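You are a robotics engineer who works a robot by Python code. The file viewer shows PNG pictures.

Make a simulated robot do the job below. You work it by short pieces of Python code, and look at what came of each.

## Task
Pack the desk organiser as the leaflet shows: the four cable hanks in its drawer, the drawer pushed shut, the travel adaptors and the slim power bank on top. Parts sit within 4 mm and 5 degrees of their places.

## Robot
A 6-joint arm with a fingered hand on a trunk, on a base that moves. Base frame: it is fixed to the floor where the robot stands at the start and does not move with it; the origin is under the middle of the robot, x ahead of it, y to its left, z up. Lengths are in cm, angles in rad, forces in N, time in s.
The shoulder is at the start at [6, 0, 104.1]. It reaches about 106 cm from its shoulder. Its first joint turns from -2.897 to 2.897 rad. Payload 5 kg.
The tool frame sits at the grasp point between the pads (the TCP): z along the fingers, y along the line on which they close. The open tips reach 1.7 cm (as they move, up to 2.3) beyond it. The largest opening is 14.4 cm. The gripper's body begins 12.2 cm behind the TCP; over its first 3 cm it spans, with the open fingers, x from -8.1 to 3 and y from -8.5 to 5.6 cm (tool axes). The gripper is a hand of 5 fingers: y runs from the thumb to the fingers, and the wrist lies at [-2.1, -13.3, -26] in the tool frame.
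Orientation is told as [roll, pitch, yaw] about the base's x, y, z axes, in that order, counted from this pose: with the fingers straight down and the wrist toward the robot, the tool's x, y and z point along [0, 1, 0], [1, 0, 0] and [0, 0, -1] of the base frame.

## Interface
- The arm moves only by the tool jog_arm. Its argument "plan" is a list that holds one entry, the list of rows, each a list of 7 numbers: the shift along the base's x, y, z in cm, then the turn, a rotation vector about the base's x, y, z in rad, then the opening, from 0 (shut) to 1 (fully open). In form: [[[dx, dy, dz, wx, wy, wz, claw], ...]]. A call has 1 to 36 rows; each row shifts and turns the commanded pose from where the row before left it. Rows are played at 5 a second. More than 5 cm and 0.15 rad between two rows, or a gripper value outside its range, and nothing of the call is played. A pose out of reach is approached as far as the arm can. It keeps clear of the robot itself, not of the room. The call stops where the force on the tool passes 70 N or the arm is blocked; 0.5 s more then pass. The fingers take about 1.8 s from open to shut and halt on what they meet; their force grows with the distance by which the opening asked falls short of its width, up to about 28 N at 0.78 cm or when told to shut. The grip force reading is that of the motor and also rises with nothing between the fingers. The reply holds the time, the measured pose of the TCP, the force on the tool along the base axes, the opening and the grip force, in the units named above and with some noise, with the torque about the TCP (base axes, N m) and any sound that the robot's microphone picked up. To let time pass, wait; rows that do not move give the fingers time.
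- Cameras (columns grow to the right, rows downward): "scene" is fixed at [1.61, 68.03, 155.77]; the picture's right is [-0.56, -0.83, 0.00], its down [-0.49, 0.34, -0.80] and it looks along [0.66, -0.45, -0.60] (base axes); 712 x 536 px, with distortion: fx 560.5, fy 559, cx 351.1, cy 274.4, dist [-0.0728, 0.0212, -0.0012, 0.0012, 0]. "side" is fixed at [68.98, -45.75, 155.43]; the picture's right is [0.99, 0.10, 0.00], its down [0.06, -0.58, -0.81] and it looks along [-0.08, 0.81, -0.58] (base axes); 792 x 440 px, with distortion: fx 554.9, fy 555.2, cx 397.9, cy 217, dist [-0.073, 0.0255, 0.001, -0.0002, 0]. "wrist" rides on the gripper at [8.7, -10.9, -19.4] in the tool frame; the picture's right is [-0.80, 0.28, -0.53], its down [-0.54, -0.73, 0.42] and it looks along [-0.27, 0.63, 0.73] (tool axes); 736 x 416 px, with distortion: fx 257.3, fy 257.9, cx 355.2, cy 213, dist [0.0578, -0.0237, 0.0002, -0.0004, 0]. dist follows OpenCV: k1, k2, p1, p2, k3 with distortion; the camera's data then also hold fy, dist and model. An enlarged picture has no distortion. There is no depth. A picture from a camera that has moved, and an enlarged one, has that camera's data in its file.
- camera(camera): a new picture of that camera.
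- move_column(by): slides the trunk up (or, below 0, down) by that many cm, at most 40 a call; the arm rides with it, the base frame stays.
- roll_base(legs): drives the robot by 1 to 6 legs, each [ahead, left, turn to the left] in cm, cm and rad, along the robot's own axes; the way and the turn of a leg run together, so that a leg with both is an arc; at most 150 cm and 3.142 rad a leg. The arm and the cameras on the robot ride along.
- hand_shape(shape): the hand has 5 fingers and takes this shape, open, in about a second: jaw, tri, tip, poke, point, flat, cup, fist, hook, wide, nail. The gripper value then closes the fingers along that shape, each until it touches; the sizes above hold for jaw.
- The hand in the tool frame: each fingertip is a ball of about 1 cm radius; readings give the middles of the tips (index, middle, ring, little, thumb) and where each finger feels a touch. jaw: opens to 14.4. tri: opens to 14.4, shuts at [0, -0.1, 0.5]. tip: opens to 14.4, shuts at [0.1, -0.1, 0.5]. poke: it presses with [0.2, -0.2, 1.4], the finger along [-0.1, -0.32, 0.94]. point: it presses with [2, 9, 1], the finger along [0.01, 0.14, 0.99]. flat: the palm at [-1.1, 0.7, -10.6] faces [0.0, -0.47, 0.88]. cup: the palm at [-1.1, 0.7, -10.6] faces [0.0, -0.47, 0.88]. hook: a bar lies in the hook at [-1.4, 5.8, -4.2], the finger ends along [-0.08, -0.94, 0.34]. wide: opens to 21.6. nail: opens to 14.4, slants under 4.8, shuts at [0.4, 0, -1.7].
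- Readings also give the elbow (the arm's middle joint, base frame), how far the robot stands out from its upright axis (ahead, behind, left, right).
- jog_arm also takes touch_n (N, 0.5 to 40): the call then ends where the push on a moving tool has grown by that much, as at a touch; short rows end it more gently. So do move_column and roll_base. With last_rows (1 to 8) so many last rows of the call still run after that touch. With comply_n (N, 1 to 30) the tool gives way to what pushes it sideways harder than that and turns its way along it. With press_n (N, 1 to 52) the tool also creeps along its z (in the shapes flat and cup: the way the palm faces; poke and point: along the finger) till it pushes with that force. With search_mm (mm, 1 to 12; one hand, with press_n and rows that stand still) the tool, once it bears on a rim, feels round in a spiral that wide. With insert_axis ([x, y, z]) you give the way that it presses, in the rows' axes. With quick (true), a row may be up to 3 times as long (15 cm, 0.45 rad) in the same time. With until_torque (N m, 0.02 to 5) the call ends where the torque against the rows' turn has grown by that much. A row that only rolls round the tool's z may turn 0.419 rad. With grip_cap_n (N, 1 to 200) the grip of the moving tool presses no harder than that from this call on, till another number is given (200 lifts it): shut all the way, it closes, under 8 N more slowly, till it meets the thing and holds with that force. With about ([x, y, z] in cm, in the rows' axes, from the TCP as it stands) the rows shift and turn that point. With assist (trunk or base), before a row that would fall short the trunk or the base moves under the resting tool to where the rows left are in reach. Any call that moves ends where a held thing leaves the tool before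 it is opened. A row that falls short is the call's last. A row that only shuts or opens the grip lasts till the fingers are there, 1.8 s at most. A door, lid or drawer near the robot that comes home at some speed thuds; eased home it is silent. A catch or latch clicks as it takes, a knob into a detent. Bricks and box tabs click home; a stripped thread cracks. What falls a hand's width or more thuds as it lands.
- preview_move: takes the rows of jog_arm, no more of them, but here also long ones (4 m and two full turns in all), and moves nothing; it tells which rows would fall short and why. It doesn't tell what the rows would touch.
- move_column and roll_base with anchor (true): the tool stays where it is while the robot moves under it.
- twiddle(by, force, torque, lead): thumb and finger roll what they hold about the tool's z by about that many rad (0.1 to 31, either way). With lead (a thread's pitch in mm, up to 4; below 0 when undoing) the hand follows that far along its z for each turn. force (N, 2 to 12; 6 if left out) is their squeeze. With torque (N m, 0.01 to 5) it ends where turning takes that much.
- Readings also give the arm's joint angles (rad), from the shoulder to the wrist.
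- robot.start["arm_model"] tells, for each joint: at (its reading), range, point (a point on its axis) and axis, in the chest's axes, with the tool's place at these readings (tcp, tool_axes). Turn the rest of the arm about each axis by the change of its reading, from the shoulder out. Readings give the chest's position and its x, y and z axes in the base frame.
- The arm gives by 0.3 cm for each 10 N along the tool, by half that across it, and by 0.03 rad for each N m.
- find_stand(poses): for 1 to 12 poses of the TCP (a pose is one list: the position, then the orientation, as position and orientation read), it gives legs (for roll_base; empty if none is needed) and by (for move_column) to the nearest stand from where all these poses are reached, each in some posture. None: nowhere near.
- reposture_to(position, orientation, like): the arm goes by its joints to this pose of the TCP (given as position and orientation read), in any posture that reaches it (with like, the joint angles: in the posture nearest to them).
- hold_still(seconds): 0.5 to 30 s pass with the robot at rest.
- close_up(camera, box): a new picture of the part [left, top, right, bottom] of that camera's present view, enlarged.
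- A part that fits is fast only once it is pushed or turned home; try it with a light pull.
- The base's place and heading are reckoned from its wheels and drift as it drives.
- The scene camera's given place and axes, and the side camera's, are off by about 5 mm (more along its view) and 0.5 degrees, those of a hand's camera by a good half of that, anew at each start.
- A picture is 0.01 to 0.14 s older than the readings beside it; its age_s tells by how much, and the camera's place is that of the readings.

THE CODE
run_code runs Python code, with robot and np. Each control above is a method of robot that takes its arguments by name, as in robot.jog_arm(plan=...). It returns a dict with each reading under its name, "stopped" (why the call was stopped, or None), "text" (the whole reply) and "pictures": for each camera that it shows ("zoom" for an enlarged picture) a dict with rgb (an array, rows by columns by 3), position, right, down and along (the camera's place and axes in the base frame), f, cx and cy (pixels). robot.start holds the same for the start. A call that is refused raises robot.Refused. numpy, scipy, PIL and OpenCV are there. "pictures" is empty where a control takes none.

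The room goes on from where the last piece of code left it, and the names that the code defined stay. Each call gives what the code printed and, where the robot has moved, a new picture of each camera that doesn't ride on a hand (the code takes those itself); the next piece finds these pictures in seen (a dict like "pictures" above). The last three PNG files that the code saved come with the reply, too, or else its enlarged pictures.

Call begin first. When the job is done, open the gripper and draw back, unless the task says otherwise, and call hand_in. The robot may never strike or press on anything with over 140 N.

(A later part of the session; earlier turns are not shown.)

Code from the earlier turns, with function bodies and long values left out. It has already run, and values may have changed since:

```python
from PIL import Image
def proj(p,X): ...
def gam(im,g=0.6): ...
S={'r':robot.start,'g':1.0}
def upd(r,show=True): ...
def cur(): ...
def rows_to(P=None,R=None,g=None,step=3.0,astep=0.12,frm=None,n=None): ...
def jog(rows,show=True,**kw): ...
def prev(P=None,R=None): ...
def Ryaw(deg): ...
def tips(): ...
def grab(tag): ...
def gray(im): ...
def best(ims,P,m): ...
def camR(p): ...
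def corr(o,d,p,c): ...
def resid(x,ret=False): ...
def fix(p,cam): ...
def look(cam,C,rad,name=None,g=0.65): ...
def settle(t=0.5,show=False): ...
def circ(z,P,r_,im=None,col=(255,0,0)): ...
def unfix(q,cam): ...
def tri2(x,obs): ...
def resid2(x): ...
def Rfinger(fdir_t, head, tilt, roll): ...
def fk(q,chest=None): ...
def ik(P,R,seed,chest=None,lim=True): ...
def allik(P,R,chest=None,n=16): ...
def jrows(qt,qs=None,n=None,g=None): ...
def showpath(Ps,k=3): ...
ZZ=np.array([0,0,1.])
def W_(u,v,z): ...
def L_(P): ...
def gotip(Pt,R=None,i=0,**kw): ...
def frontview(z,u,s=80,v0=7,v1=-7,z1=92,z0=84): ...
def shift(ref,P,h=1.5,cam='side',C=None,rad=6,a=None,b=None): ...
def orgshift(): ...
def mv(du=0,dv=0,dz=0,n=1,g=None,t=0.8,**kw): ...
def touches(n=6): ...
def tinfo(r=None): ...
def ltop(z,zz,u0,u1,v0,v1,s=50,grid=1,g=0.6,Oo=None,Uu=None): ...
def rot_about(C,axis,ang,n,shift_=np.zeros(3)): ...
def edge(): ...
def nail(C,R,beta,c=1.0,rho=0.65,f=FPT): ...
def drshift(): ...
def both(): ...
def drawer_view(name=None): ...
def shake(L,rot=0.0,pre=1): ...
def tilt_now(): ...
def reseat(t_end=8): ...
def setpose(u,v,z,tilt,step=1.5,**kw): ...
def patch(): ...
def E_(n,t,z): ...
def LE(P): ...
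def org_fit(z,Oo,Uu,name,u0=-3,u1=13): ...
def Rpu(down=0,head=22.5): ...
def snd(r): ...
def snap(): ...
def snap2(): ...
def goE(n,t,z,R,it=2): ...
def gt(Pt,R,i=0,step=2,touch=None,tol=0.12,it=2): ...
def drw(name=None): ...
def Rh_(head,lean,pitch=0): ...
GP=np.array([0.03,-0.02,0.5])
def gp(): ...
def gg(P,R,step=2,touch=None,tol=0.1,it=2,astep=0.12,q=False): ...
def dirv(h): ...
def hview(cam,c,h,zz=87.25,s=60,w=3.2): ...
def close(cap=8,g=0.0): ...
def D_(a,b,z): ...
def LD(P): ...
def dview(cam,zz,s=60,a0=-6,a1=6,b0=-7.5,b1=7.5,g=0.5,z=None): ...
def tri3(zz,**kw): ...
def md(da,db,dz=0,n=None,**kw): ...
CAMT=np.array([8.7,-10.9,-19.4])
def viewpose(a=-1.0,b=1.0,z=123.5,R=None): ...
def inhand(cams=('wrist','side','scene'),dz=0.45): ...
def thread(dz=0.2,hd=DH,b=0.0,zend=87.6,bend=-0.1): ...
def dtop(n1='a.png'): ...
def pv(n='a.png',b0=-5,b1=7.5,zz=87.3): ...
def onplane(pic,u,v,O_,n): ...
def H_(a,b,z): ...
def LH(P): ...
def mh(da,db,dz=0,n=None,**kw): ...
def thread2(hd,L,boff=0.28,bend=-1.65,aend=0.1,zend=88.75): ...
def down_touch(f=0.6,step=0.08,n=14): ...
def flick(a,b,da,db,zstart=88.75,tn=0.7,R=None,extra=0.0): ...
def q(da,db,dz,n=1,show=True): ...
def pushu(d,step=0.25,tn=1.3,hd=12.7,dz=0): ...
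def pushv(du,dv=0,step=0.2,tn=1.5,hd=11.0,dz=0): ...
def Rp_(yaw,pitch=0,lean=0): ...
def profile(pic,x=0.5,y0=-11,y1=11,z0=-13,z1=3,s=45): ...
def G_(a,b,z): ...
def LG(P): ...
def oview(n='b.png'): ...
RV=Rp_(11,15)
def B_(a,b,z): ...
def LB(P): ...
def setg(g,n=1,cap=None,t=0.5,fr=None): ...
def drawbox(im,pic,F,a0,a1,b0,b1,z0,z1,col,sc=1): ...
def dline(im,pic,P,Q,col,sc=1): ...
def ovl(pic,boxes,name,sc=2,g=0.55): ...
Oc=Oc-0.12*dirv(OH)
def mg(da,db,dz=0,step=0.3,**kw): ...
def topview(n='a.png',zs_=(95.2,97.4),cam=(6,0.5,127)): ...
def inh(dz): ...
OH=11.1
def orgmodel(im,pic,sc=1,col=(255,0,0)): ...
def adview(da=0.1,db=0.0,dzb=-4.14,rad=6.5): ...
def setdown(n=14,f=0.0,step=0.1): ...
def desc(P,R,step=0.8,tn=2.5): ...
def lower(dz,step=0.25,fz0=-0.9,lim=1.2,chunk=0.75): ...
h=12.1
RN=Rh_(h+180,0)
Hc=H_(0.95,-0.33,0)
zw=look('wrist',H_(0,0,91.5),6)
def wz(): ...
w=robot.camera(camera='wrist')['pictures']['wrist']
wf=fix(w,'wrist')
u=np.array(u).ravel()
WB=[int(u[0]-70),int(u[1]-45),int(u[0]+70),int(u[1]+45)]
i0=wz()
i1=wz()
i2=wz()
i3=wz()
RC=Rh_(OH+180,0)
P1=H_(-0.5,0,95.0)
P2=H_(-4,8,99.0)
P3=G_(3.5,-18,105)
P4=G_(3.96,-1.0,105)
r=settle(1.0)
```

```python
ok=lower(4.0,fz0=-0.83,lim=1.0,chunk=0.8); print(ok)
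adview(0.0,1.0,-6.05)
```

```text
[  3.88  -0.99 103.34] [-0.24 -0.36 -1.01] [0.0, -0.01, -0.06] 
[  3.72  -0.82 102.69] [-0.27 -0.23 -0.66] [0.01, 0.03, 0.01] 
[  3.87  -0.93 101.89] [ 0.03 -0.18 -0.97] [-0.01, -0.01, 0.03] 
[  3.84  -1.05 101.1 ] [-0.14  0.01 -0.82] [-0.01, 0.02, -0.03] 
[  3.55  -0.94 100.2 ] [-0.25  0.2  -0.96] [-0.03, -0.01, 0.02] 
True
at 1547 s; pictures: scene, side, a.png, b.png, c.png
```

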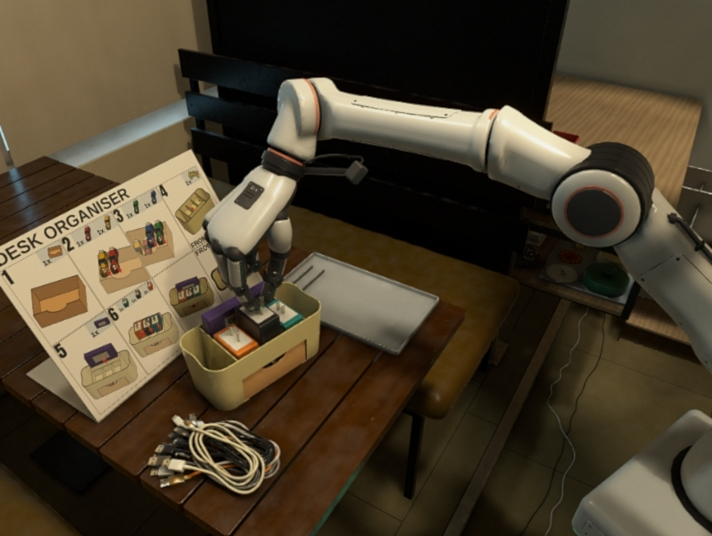

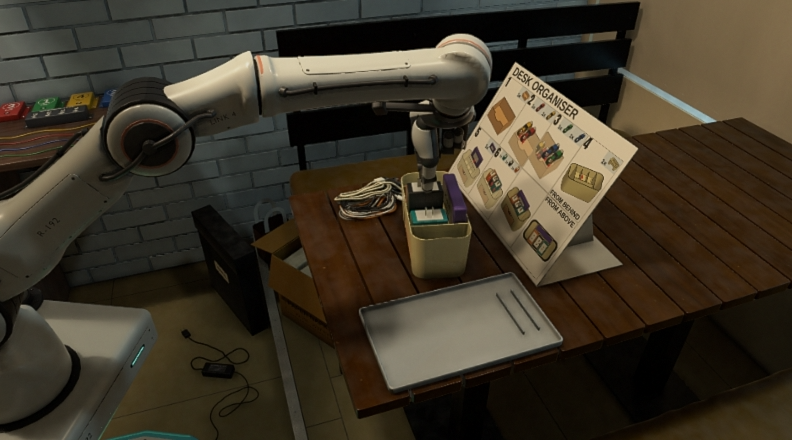

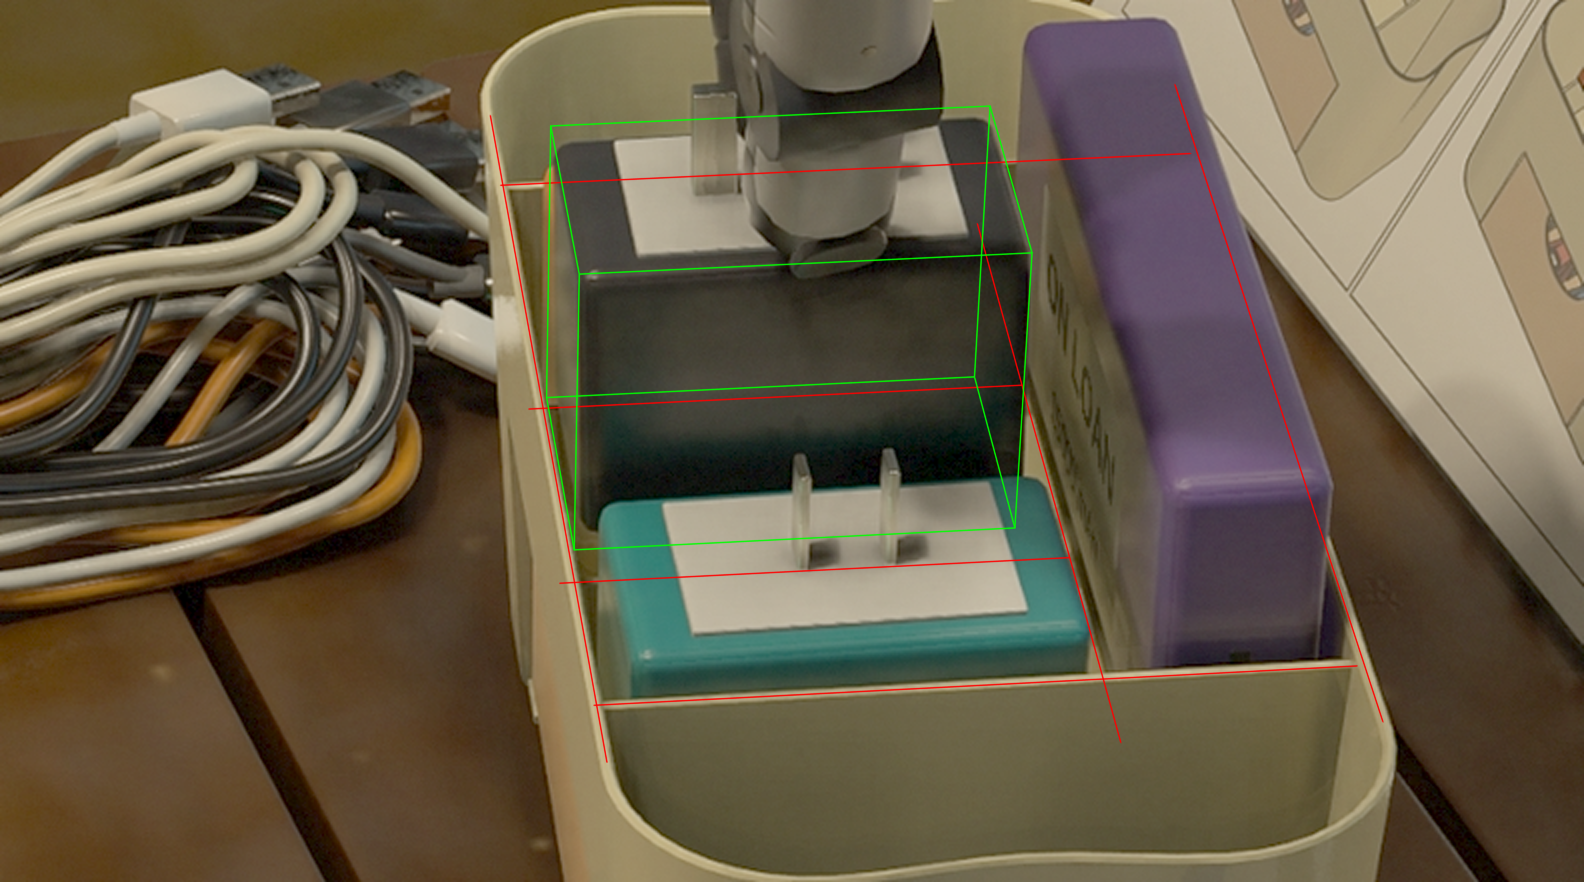

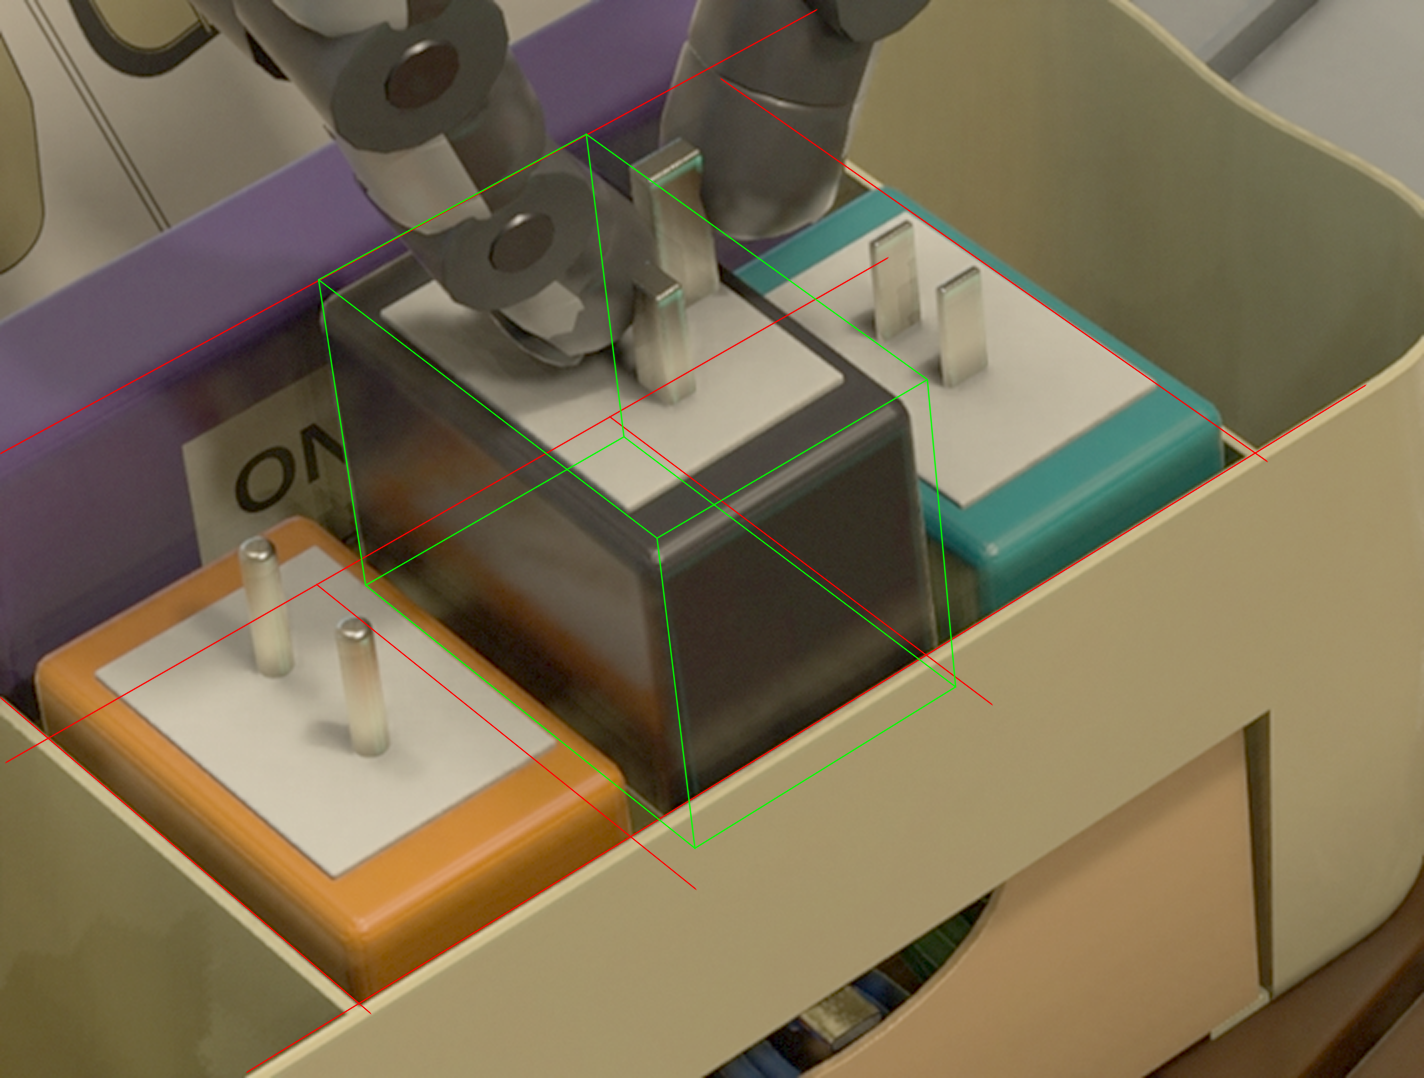

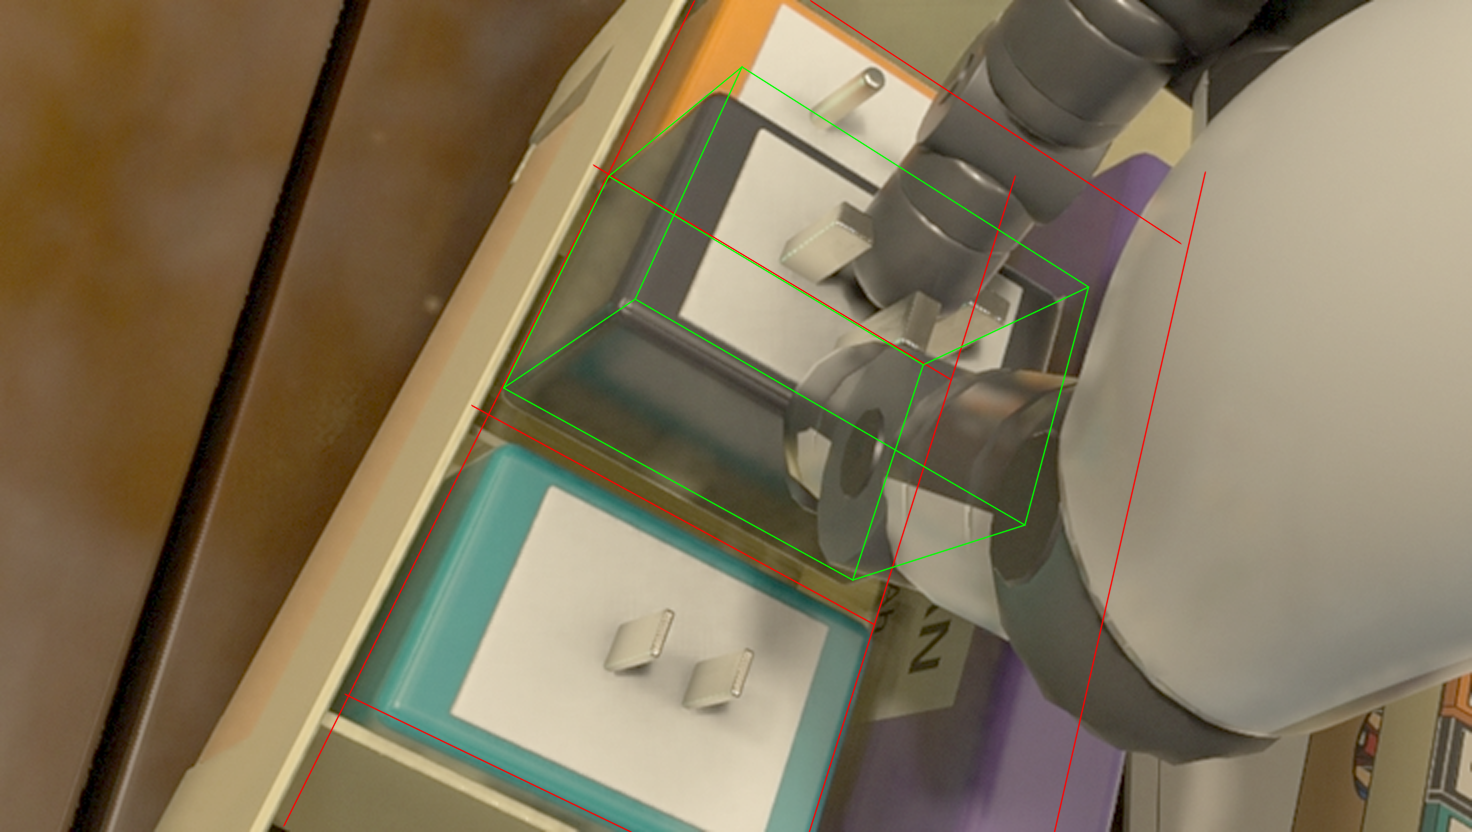

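```python
mg(0.22,-0.08,0)
ok=lower(2.8,step=0.2,fz0=-0.83,lim=0.9,chunk=0.56); print(ok)
adview(0.0,1.0,-6.1)
```

```text
gp [  3.93  -1.12 100.19] [-0.1, 0.05, -0.88] [-0.02, 0.0, 0.03] None
[ 4.01 -1.16 99.68] [ 0.21  0.09 -1.07] [0.01, -0.01, -0.01] 
[ 4.03 -1.   99.29] [-0.14  0.15 -0.86] [-0.02, 0.0, 0.01] 
[ 3.96 -0.91 98.57] [ 0.3   0.08 -0.99] [0.0, 0.0, 0.03] 
[ 3.92 -0.93 98.  ] [ 0.   -0.22 -0.73] [0.0, -0.01, 0.02] 
[ 3.98 -0.99 97.48] [ 0.33  0.13 -0.89] [0.01, -0.01, -0.02] 
True
at 1557 s; pictures: scene, side, a.png, b.png, c.png
```

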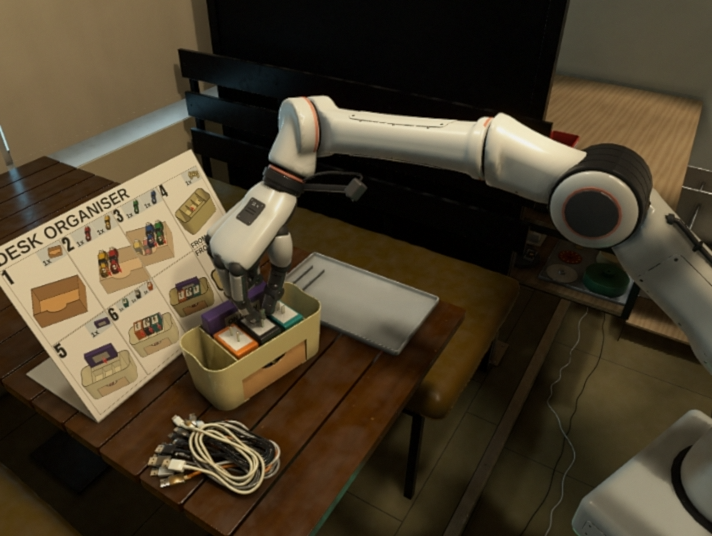

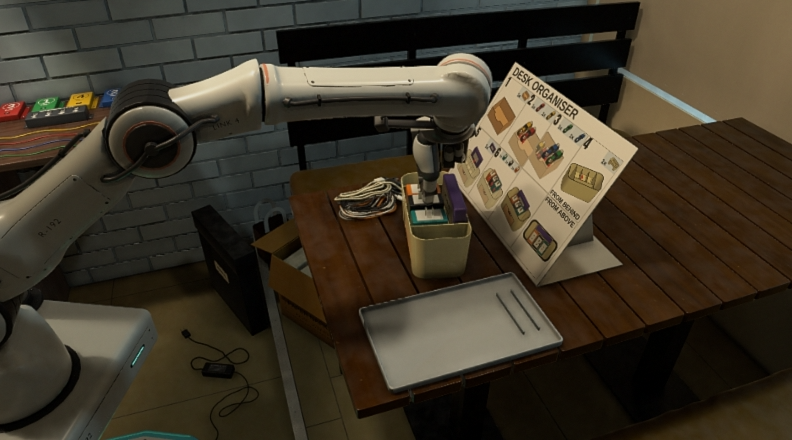

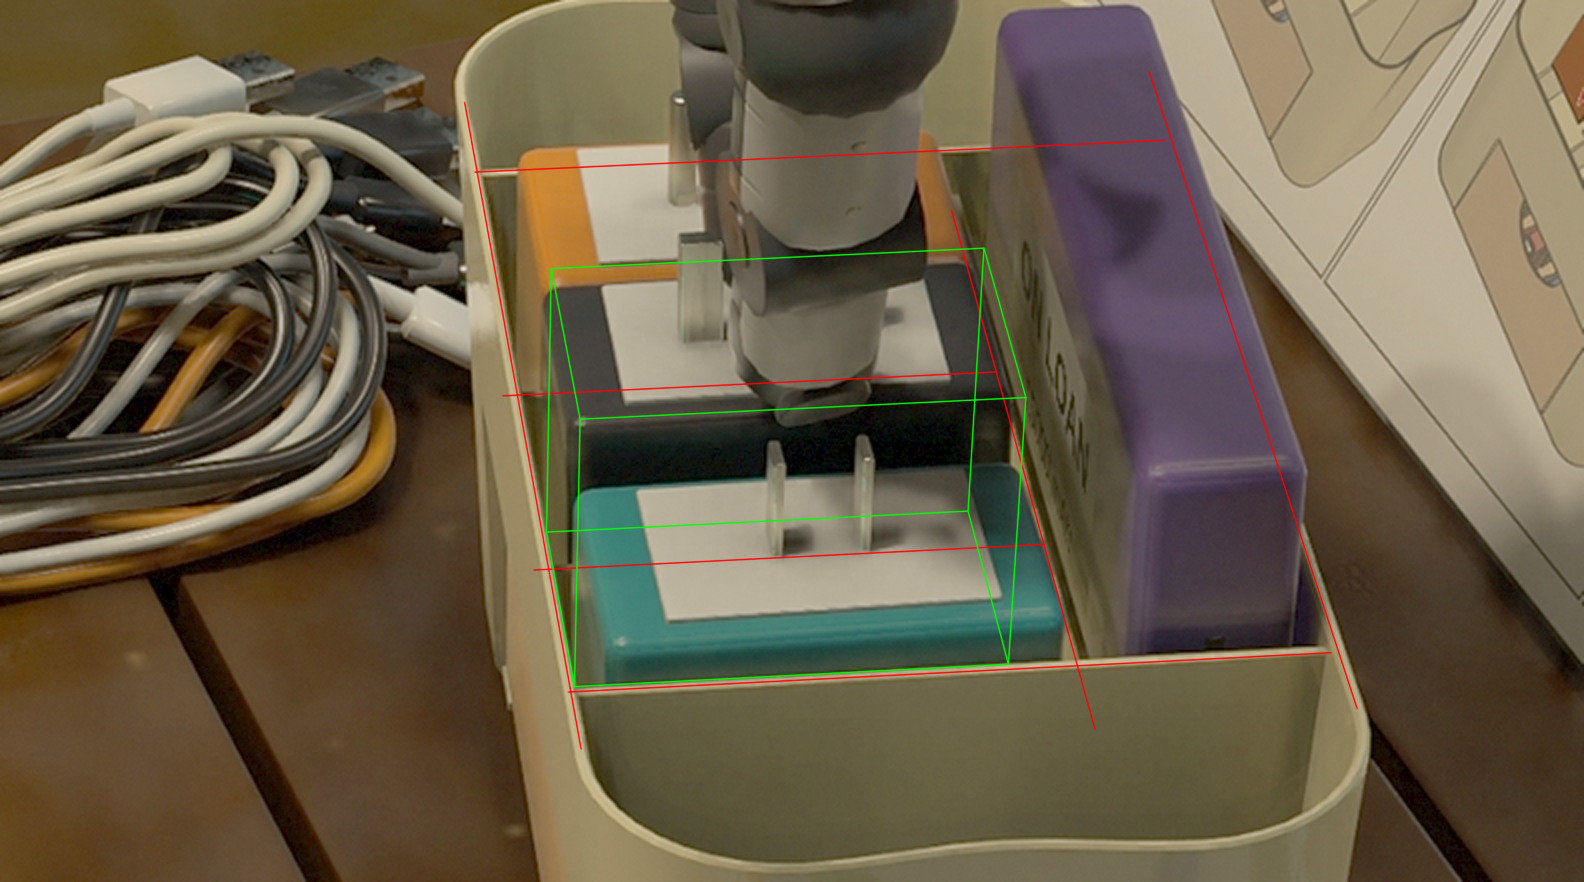

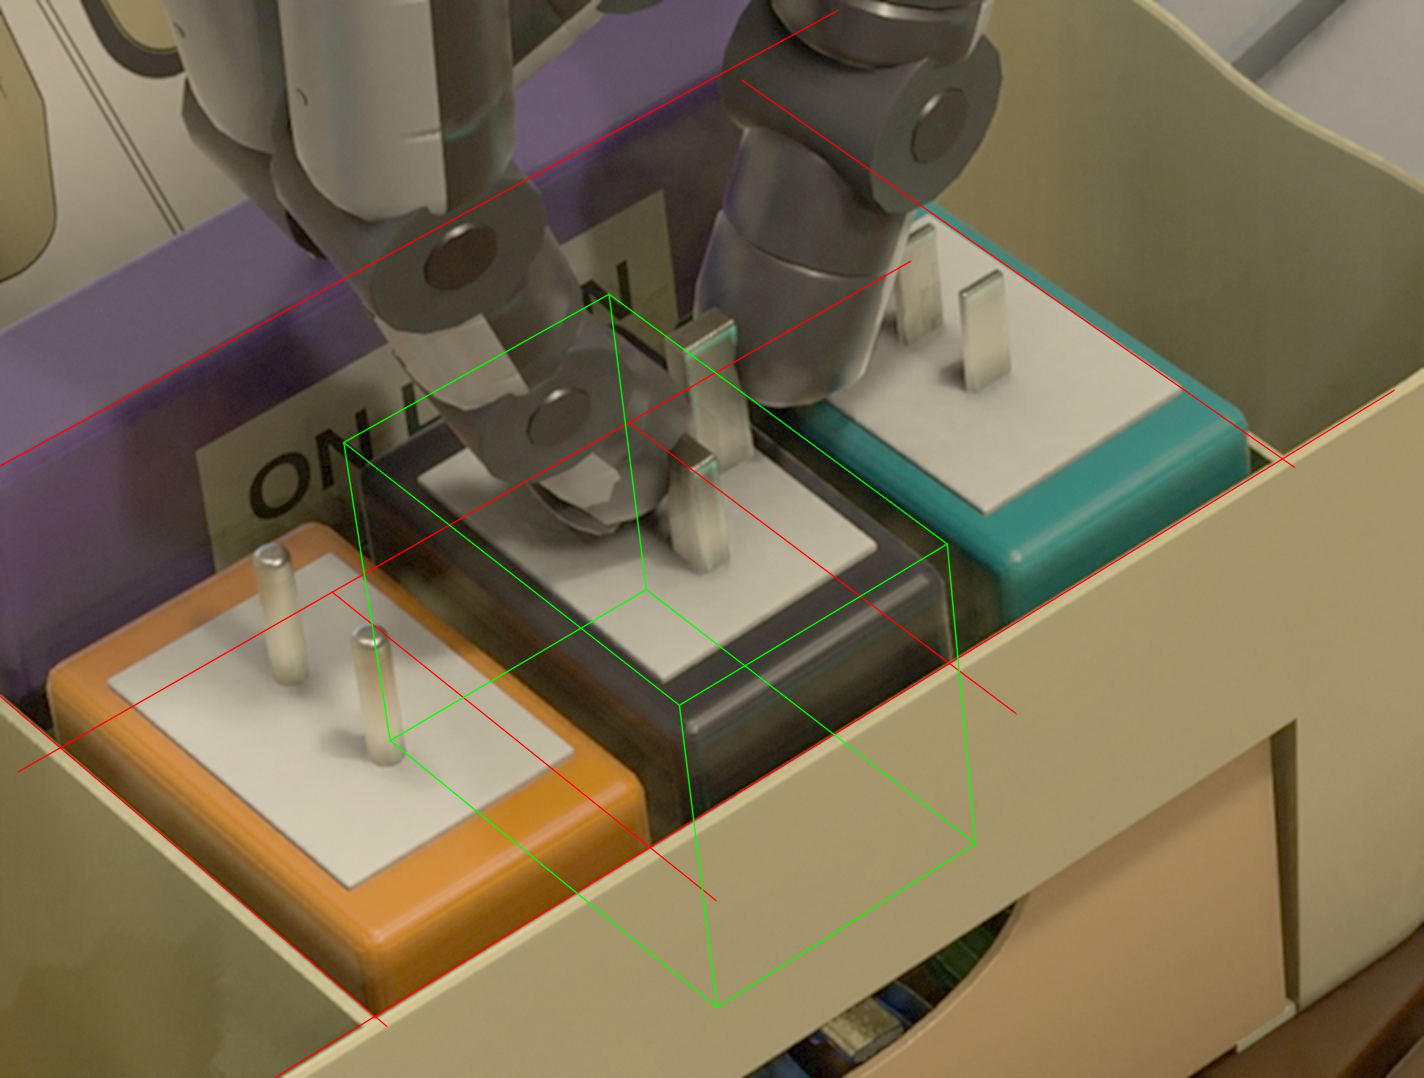

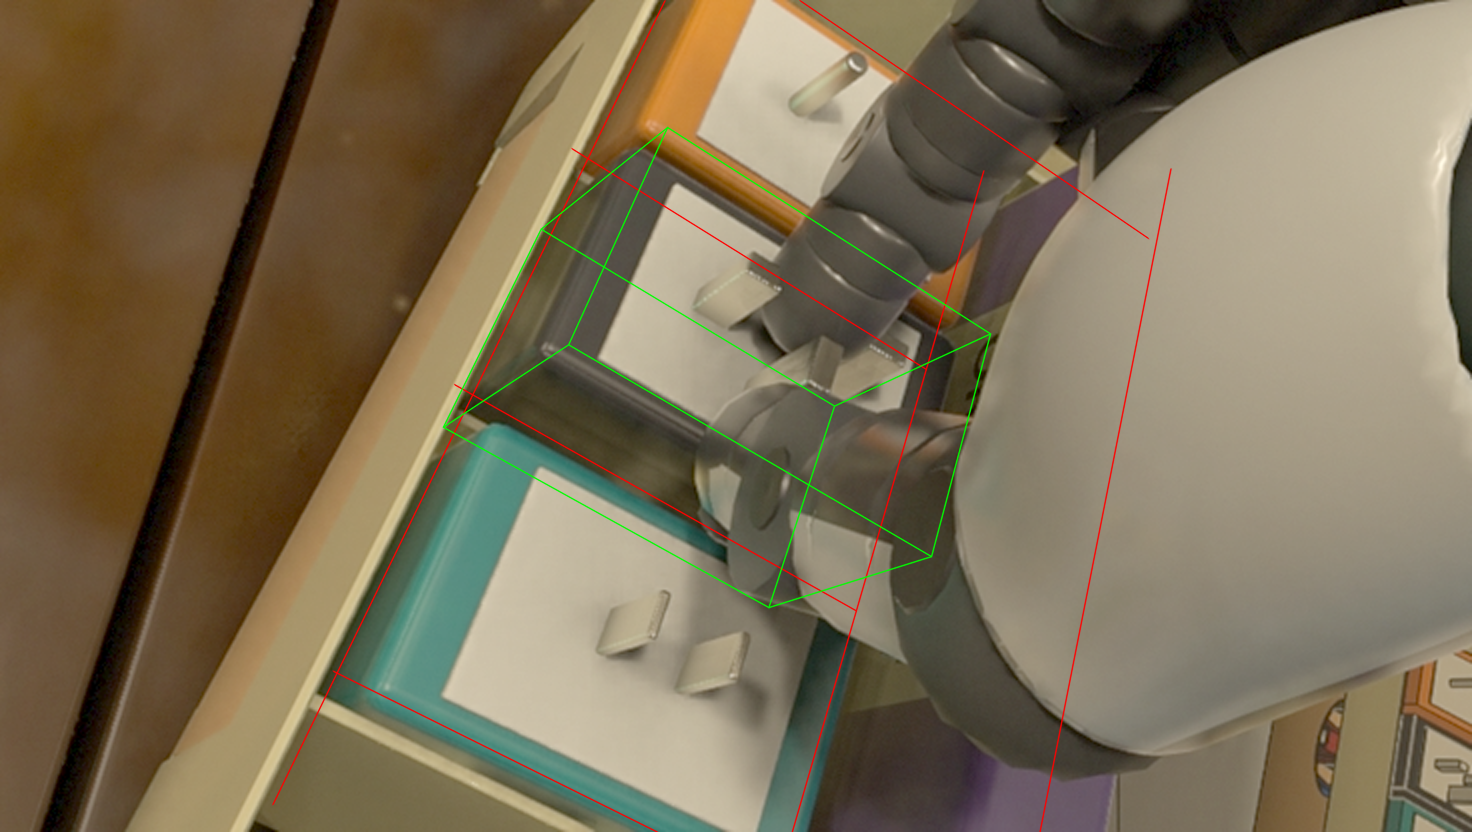

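```python
mg(0.03,0,0)
setdown(10,-0.25,0.1)
r=settle(1.0); print(LG(gp()),r['mean force'],r.get('touch'))
setg(0.10,2); setg(0.145,2)
r=settle(0.8); print(r['mean force'],r.get('touch'),r['width'])
if not r.get('touch'):
    mg(0,0,0.6,0.2); mg(0,0,2,0.4); mg(0,0,6,1.0)
zs=look('side',G_(4,0,95),9); zc=look('scene',G_(4,0,95),9)
Image.fromarray(np.hstack([ltop(z_,95.7,-1,12,-8,8,50,1,0.6,Oc,dirv(OH)) for z_ in (zs,zc)])).save('a.png')
Image.fromarray(gam(zc['rgb'],0.65)).save('b.png')
```

```text
gp [ 3.94 -1.04 97.27] [0.27, 0.27, -0.77] [-0.03, 0.0, 0.02] None
down at [65.45 42.21 96.95] [-0.03, 0.11, -0.13] 3
[ 4.02 -0.86 96.95] [-0.06, -0.2, -0.07] [[0.03, 1.09, 0.45], None, None, None, [0.09, -0.46, 0.3]]
g 0.1 w 1.36 gf 0.1 F [0.21, -0.24, 0.29] T [0.0, 0.0, -0.04] ft [[0.03, 1.72, 0.62], [-1.23, -0.51, -6.67], [-0.01, -1.87, 0.37]] touch None
g 0.145 w 2.27 gf 0.2 F [0.22, 0.28, 0.0] T [-0.01, 0.0, 0.0] ft [[0.12, 2.0, 0.47], [-1.16, -0.45, -6.7], [0.04, -2.18, 0.39]] touch None
[0.07, -0.03, -0.11] None 2.27
gp [ 4.01 -1.11 97.51] [0.1, -0.05, -0.19] [-0.05, 0.01, 0.01] None
gp [ 4.22 -0.89 99.56] [-0.12, -0.06, -0.06] [0.0, 0.0, 0.0] None
gp [  3.99  -1.02 105.61] [0.09, -0.05, 0.29] [0.01, 0.03, 0.01] None
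at 1573 s; pictures: scene, side, a.png, b.png
```

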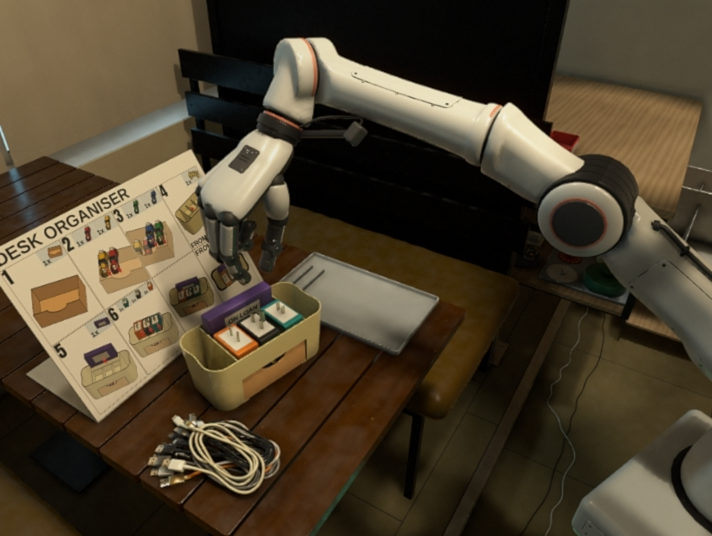

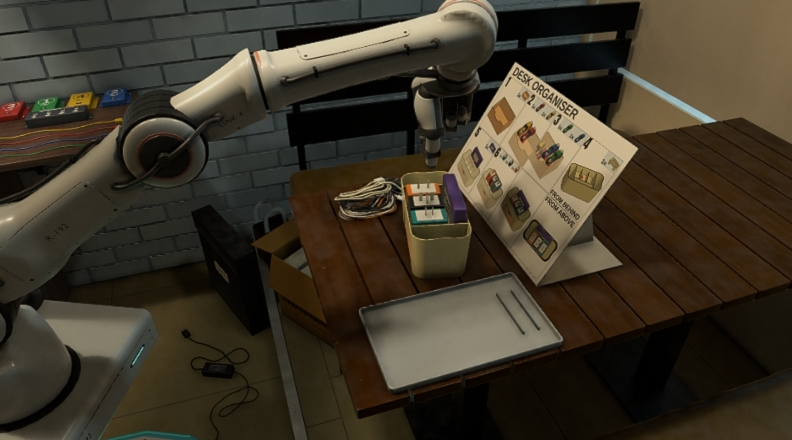

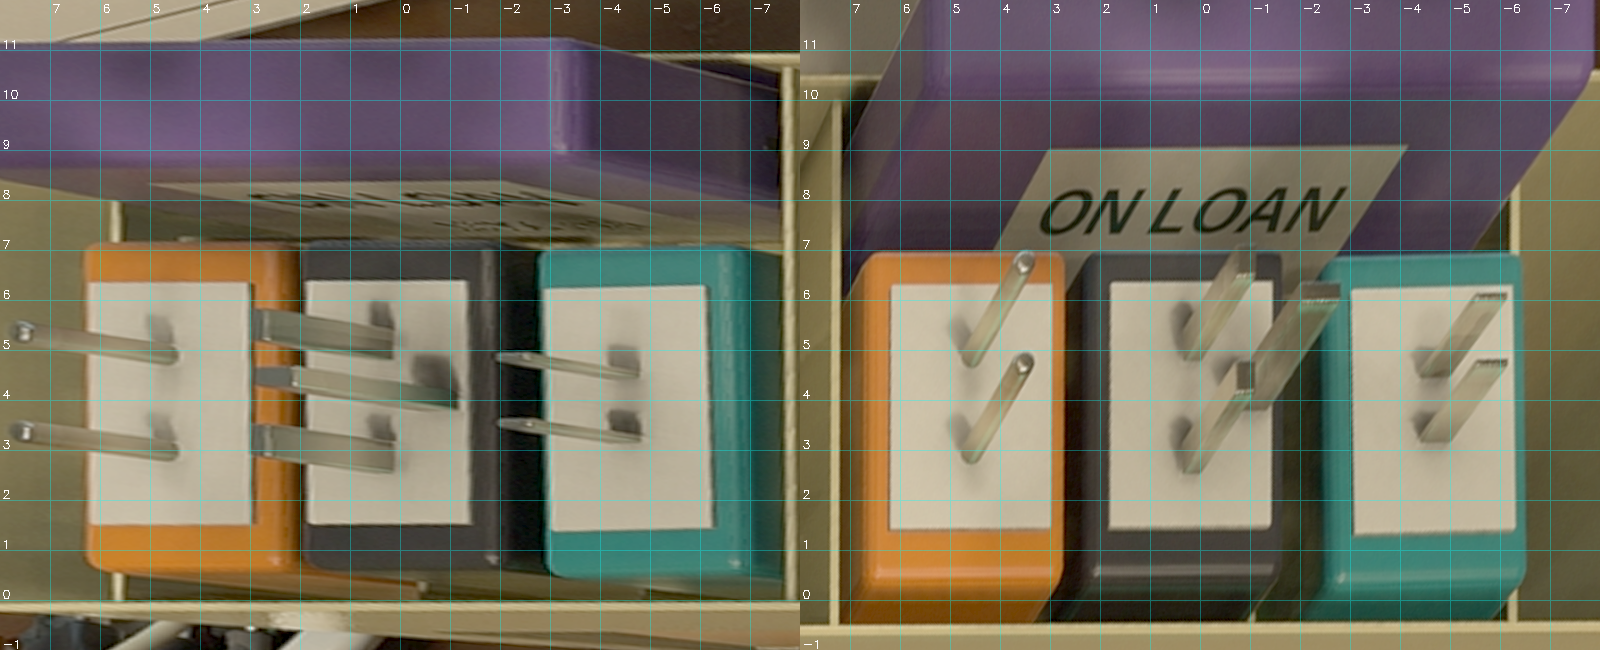

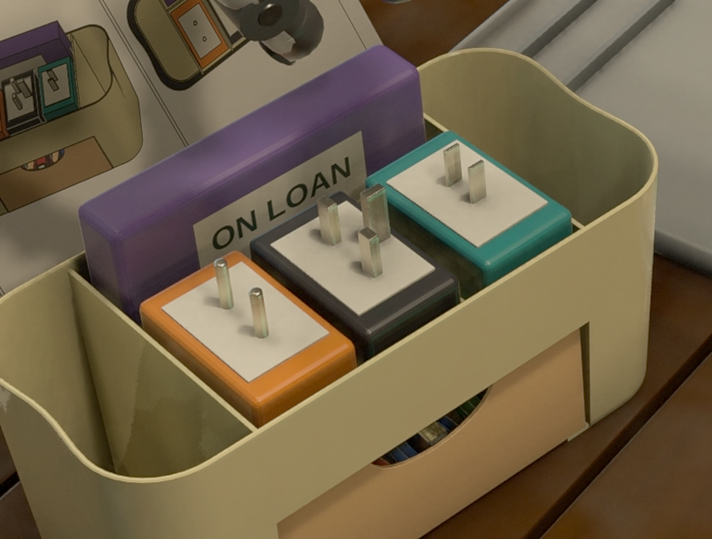

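```python
gg(G_(0,-1,110),RC,step=1.5)
for hd in (150,110):
    R_=Rh_(hd,0); rows=rows_to(G_(-1,-1,112)-R_@GP,R_,None,2,0.12)
    print(robot.preview_move(plan=[rows])['text'][:160]); jog(rows,show=False)
rows=rows_to(G_(5.5,0.5,126)-RV@CAMT,RV,None,2,0.12)
t=robot.preview_move(plan=[rows[:36]])['text']; print(t[:500], len(rows))
print(LG(G_(5.5,0.5,126)-RV@CAMT))
```

```text
gp [ 61.58  41.27 109.9 ] local [  0.73  -0.78 109.9 ] F [0.13, 0.37, -0.28] w 2.27
every row is in reach
fingertips at the last pose, as now bent (base frame): [[61.4, 42.7, 112.0], [61.3, 39.9, 119.2], [63.1, 38.4, 120.3], [64.5, 37.3, 121.3]
every row is in reach
fingertips at the last pose, as now bent (base frame): [[62.3, 41.8, 112.0], [60.4, 39.7, 119.2], [60.7, 37.3, 120.3], [61.1, 35.7, 121.3]
every row is in reach
fingertips at the last pose, as now bent (base frame): [[75.4, 36.7, 103.5], [75.1, 35.4, 111.1], [75.3, 33.1, 112.3], [75.7, 31.4, 113.3], [71.4, 35.8, 104.7]] 9
[ 10.99  -8.21 104.44]
at 1579 s; pictures: scene, side
```

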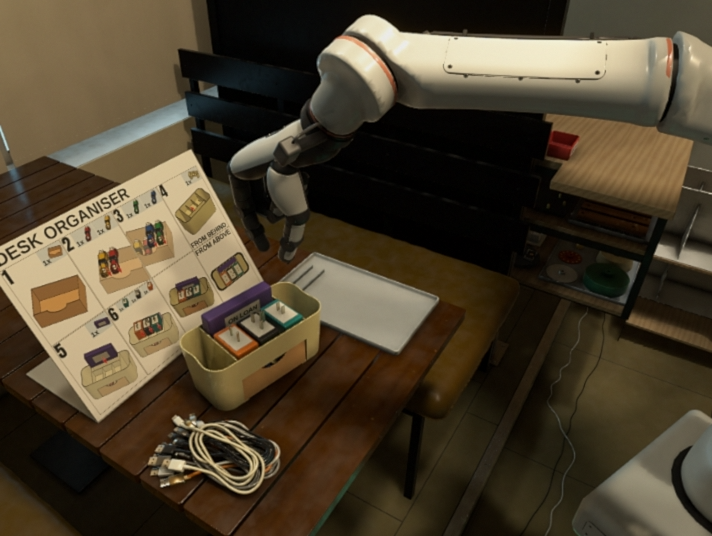

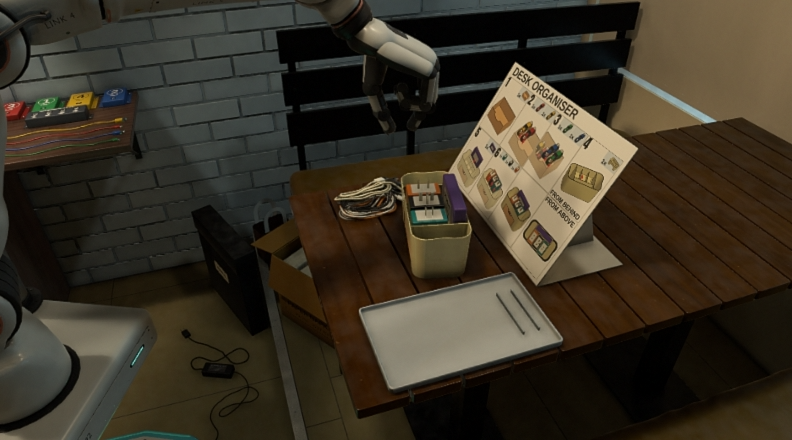

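```python
zw=topview('a.png',zs_=(95.7,97.4),cam=(4.5,0.5,127))
print(S['r']['mean force'])
look('scene',G_(0,0,89),7,'b.png',g=0.55)
look('side',G_(0,-3,89),7,'c.png',g=0.55)
```

```text
[  4.16   0.68 127.03]
[-0.04, 0.11, -0.01]
at 1581 s; pictures: scene, side, a.png, b.png, c.png
```

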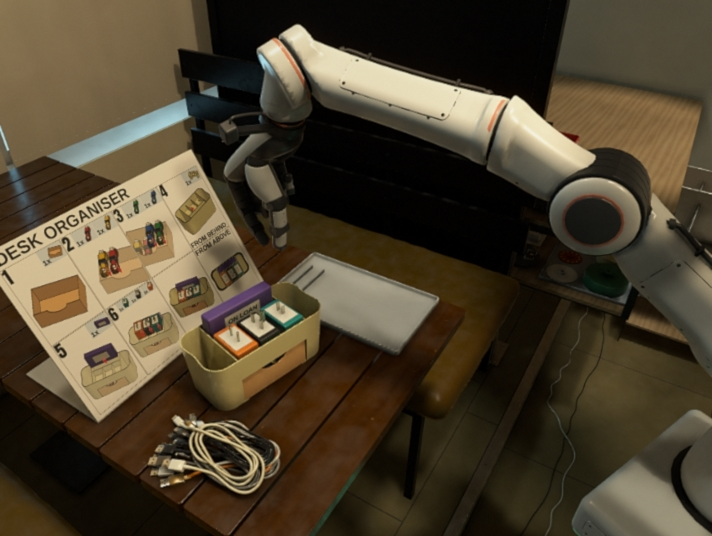

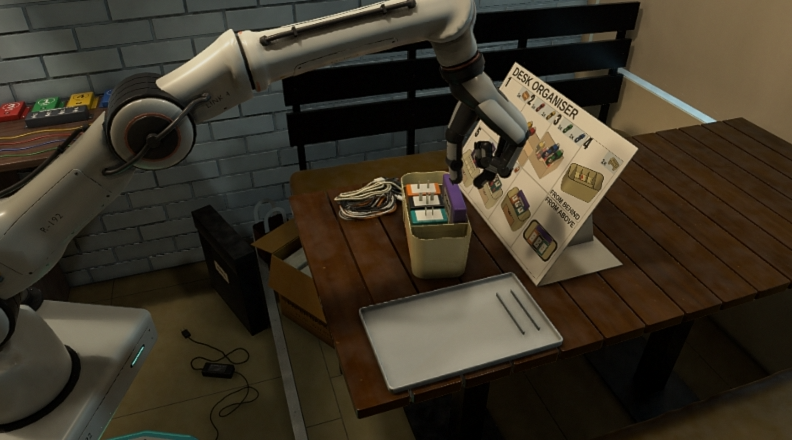

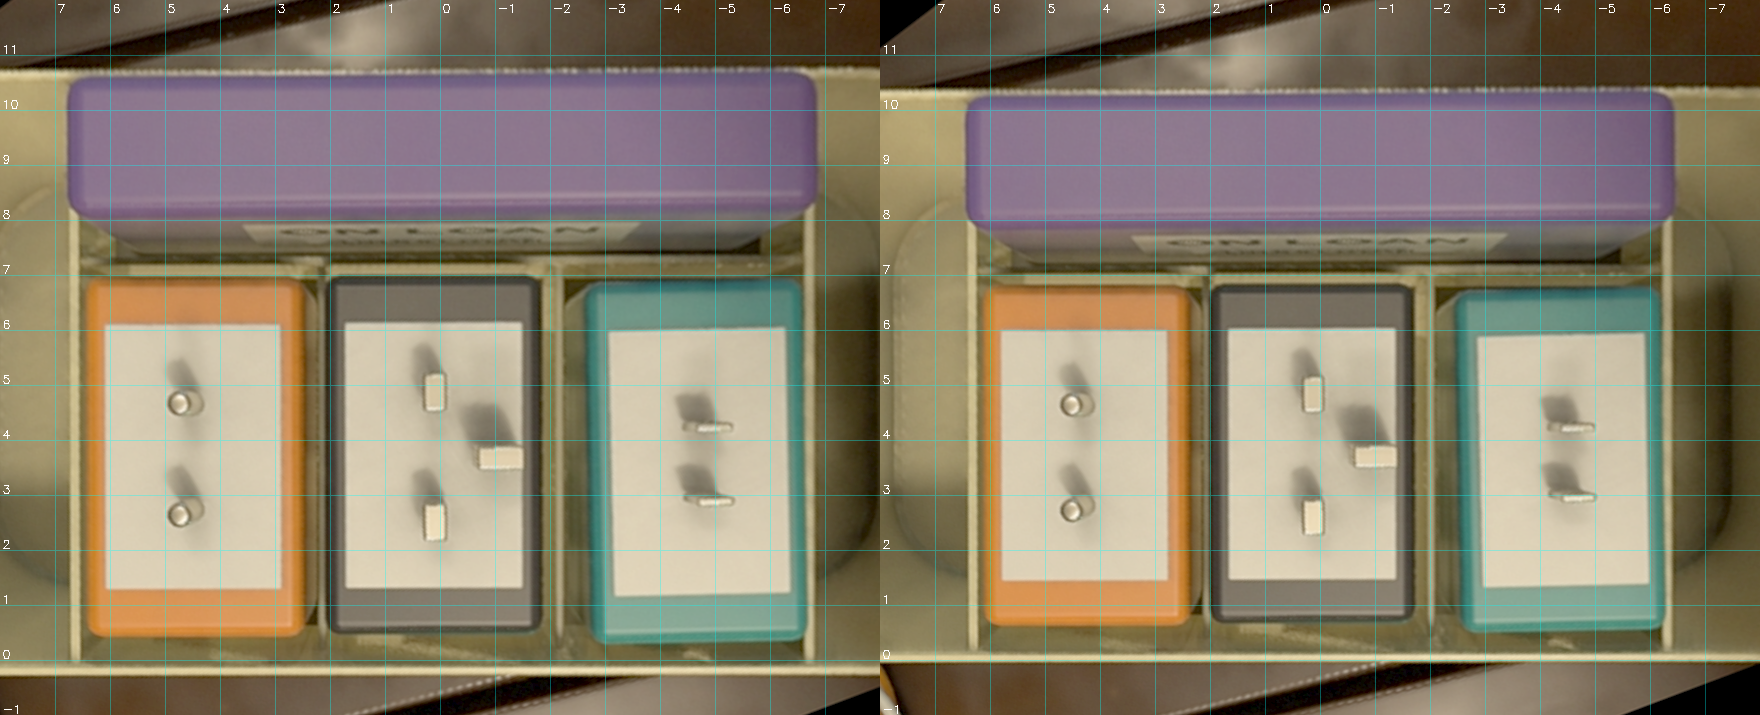

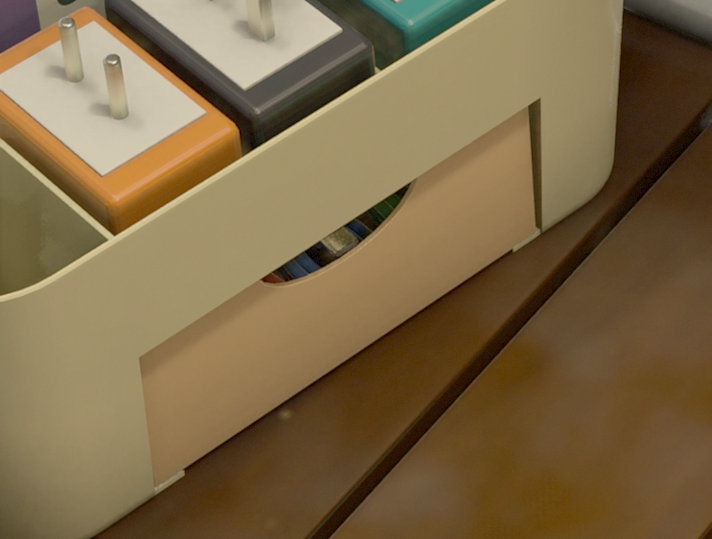

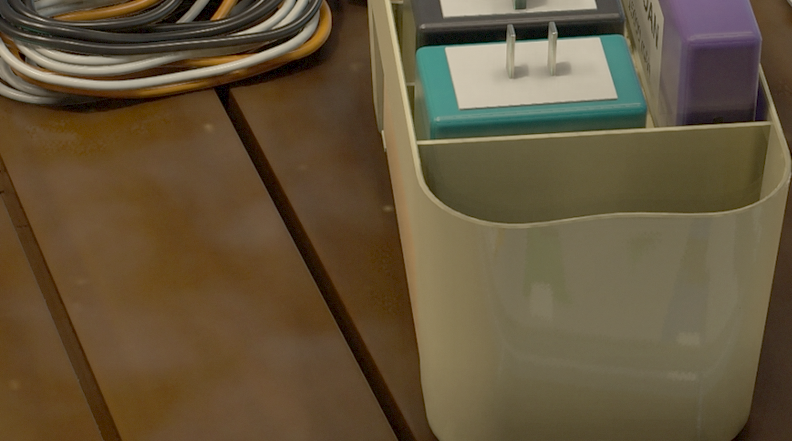

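```python
p,R=cur()
rows=rows_to(G_(2,-8,111),R,None,2,0.1); jog(rows,show=False)
R_=Rh_(95,0); rows=rows_to(np.array([48,22,115.]),R_,None,2.5,0.1)
print(robot.preview_move(plan=[rows])['text'][:200]); r=jog(rows,show=False); print(r['stopped'])
r=upd(robot.hand_shape(shape='jaw'),False); S['g']=1.0
jog([[0,0,0,0,0,0,1.0]]*2,show=False,grip_cap_n=200)
r=settle(3); print(r['position'],r['width'],r['mean force'])
s0=robot.start['pictures']['scene']['rgb']; s1=robot.camera(camera='scene')['pictures']['scene']['rgb']
Image.fromarray(np.hstack([gam(s0,0.7),gam(s1,0.7)])).save('a.png')
s0=robot.start['pictures']['side']['rgb']; s1=robot.camera(camera='side')['pictures']['side']['rgb']
Image.fromarray(np.hstack([gam(s0,0.7),gam(s1,0.7)])).save('b.png')
look('scene',G_(4,0,92),11,'c.png')
```

```text
every row is in reach
fingertips at the last pose, as now bent (base frame): [[50.3, 22.1, 114.6], [47.9, 20.5, 121.8], [47.7, 18.2, 122.9], [47.6, 16.5, 123.9], [46.1, 21.6, 114.7]]
None
[48.17, 21.79, 115.23] 13.81 [-0.11, 0.08, 0.02]
at 1589 s; pictures: scene, side, a.png, b.png, c.png
```

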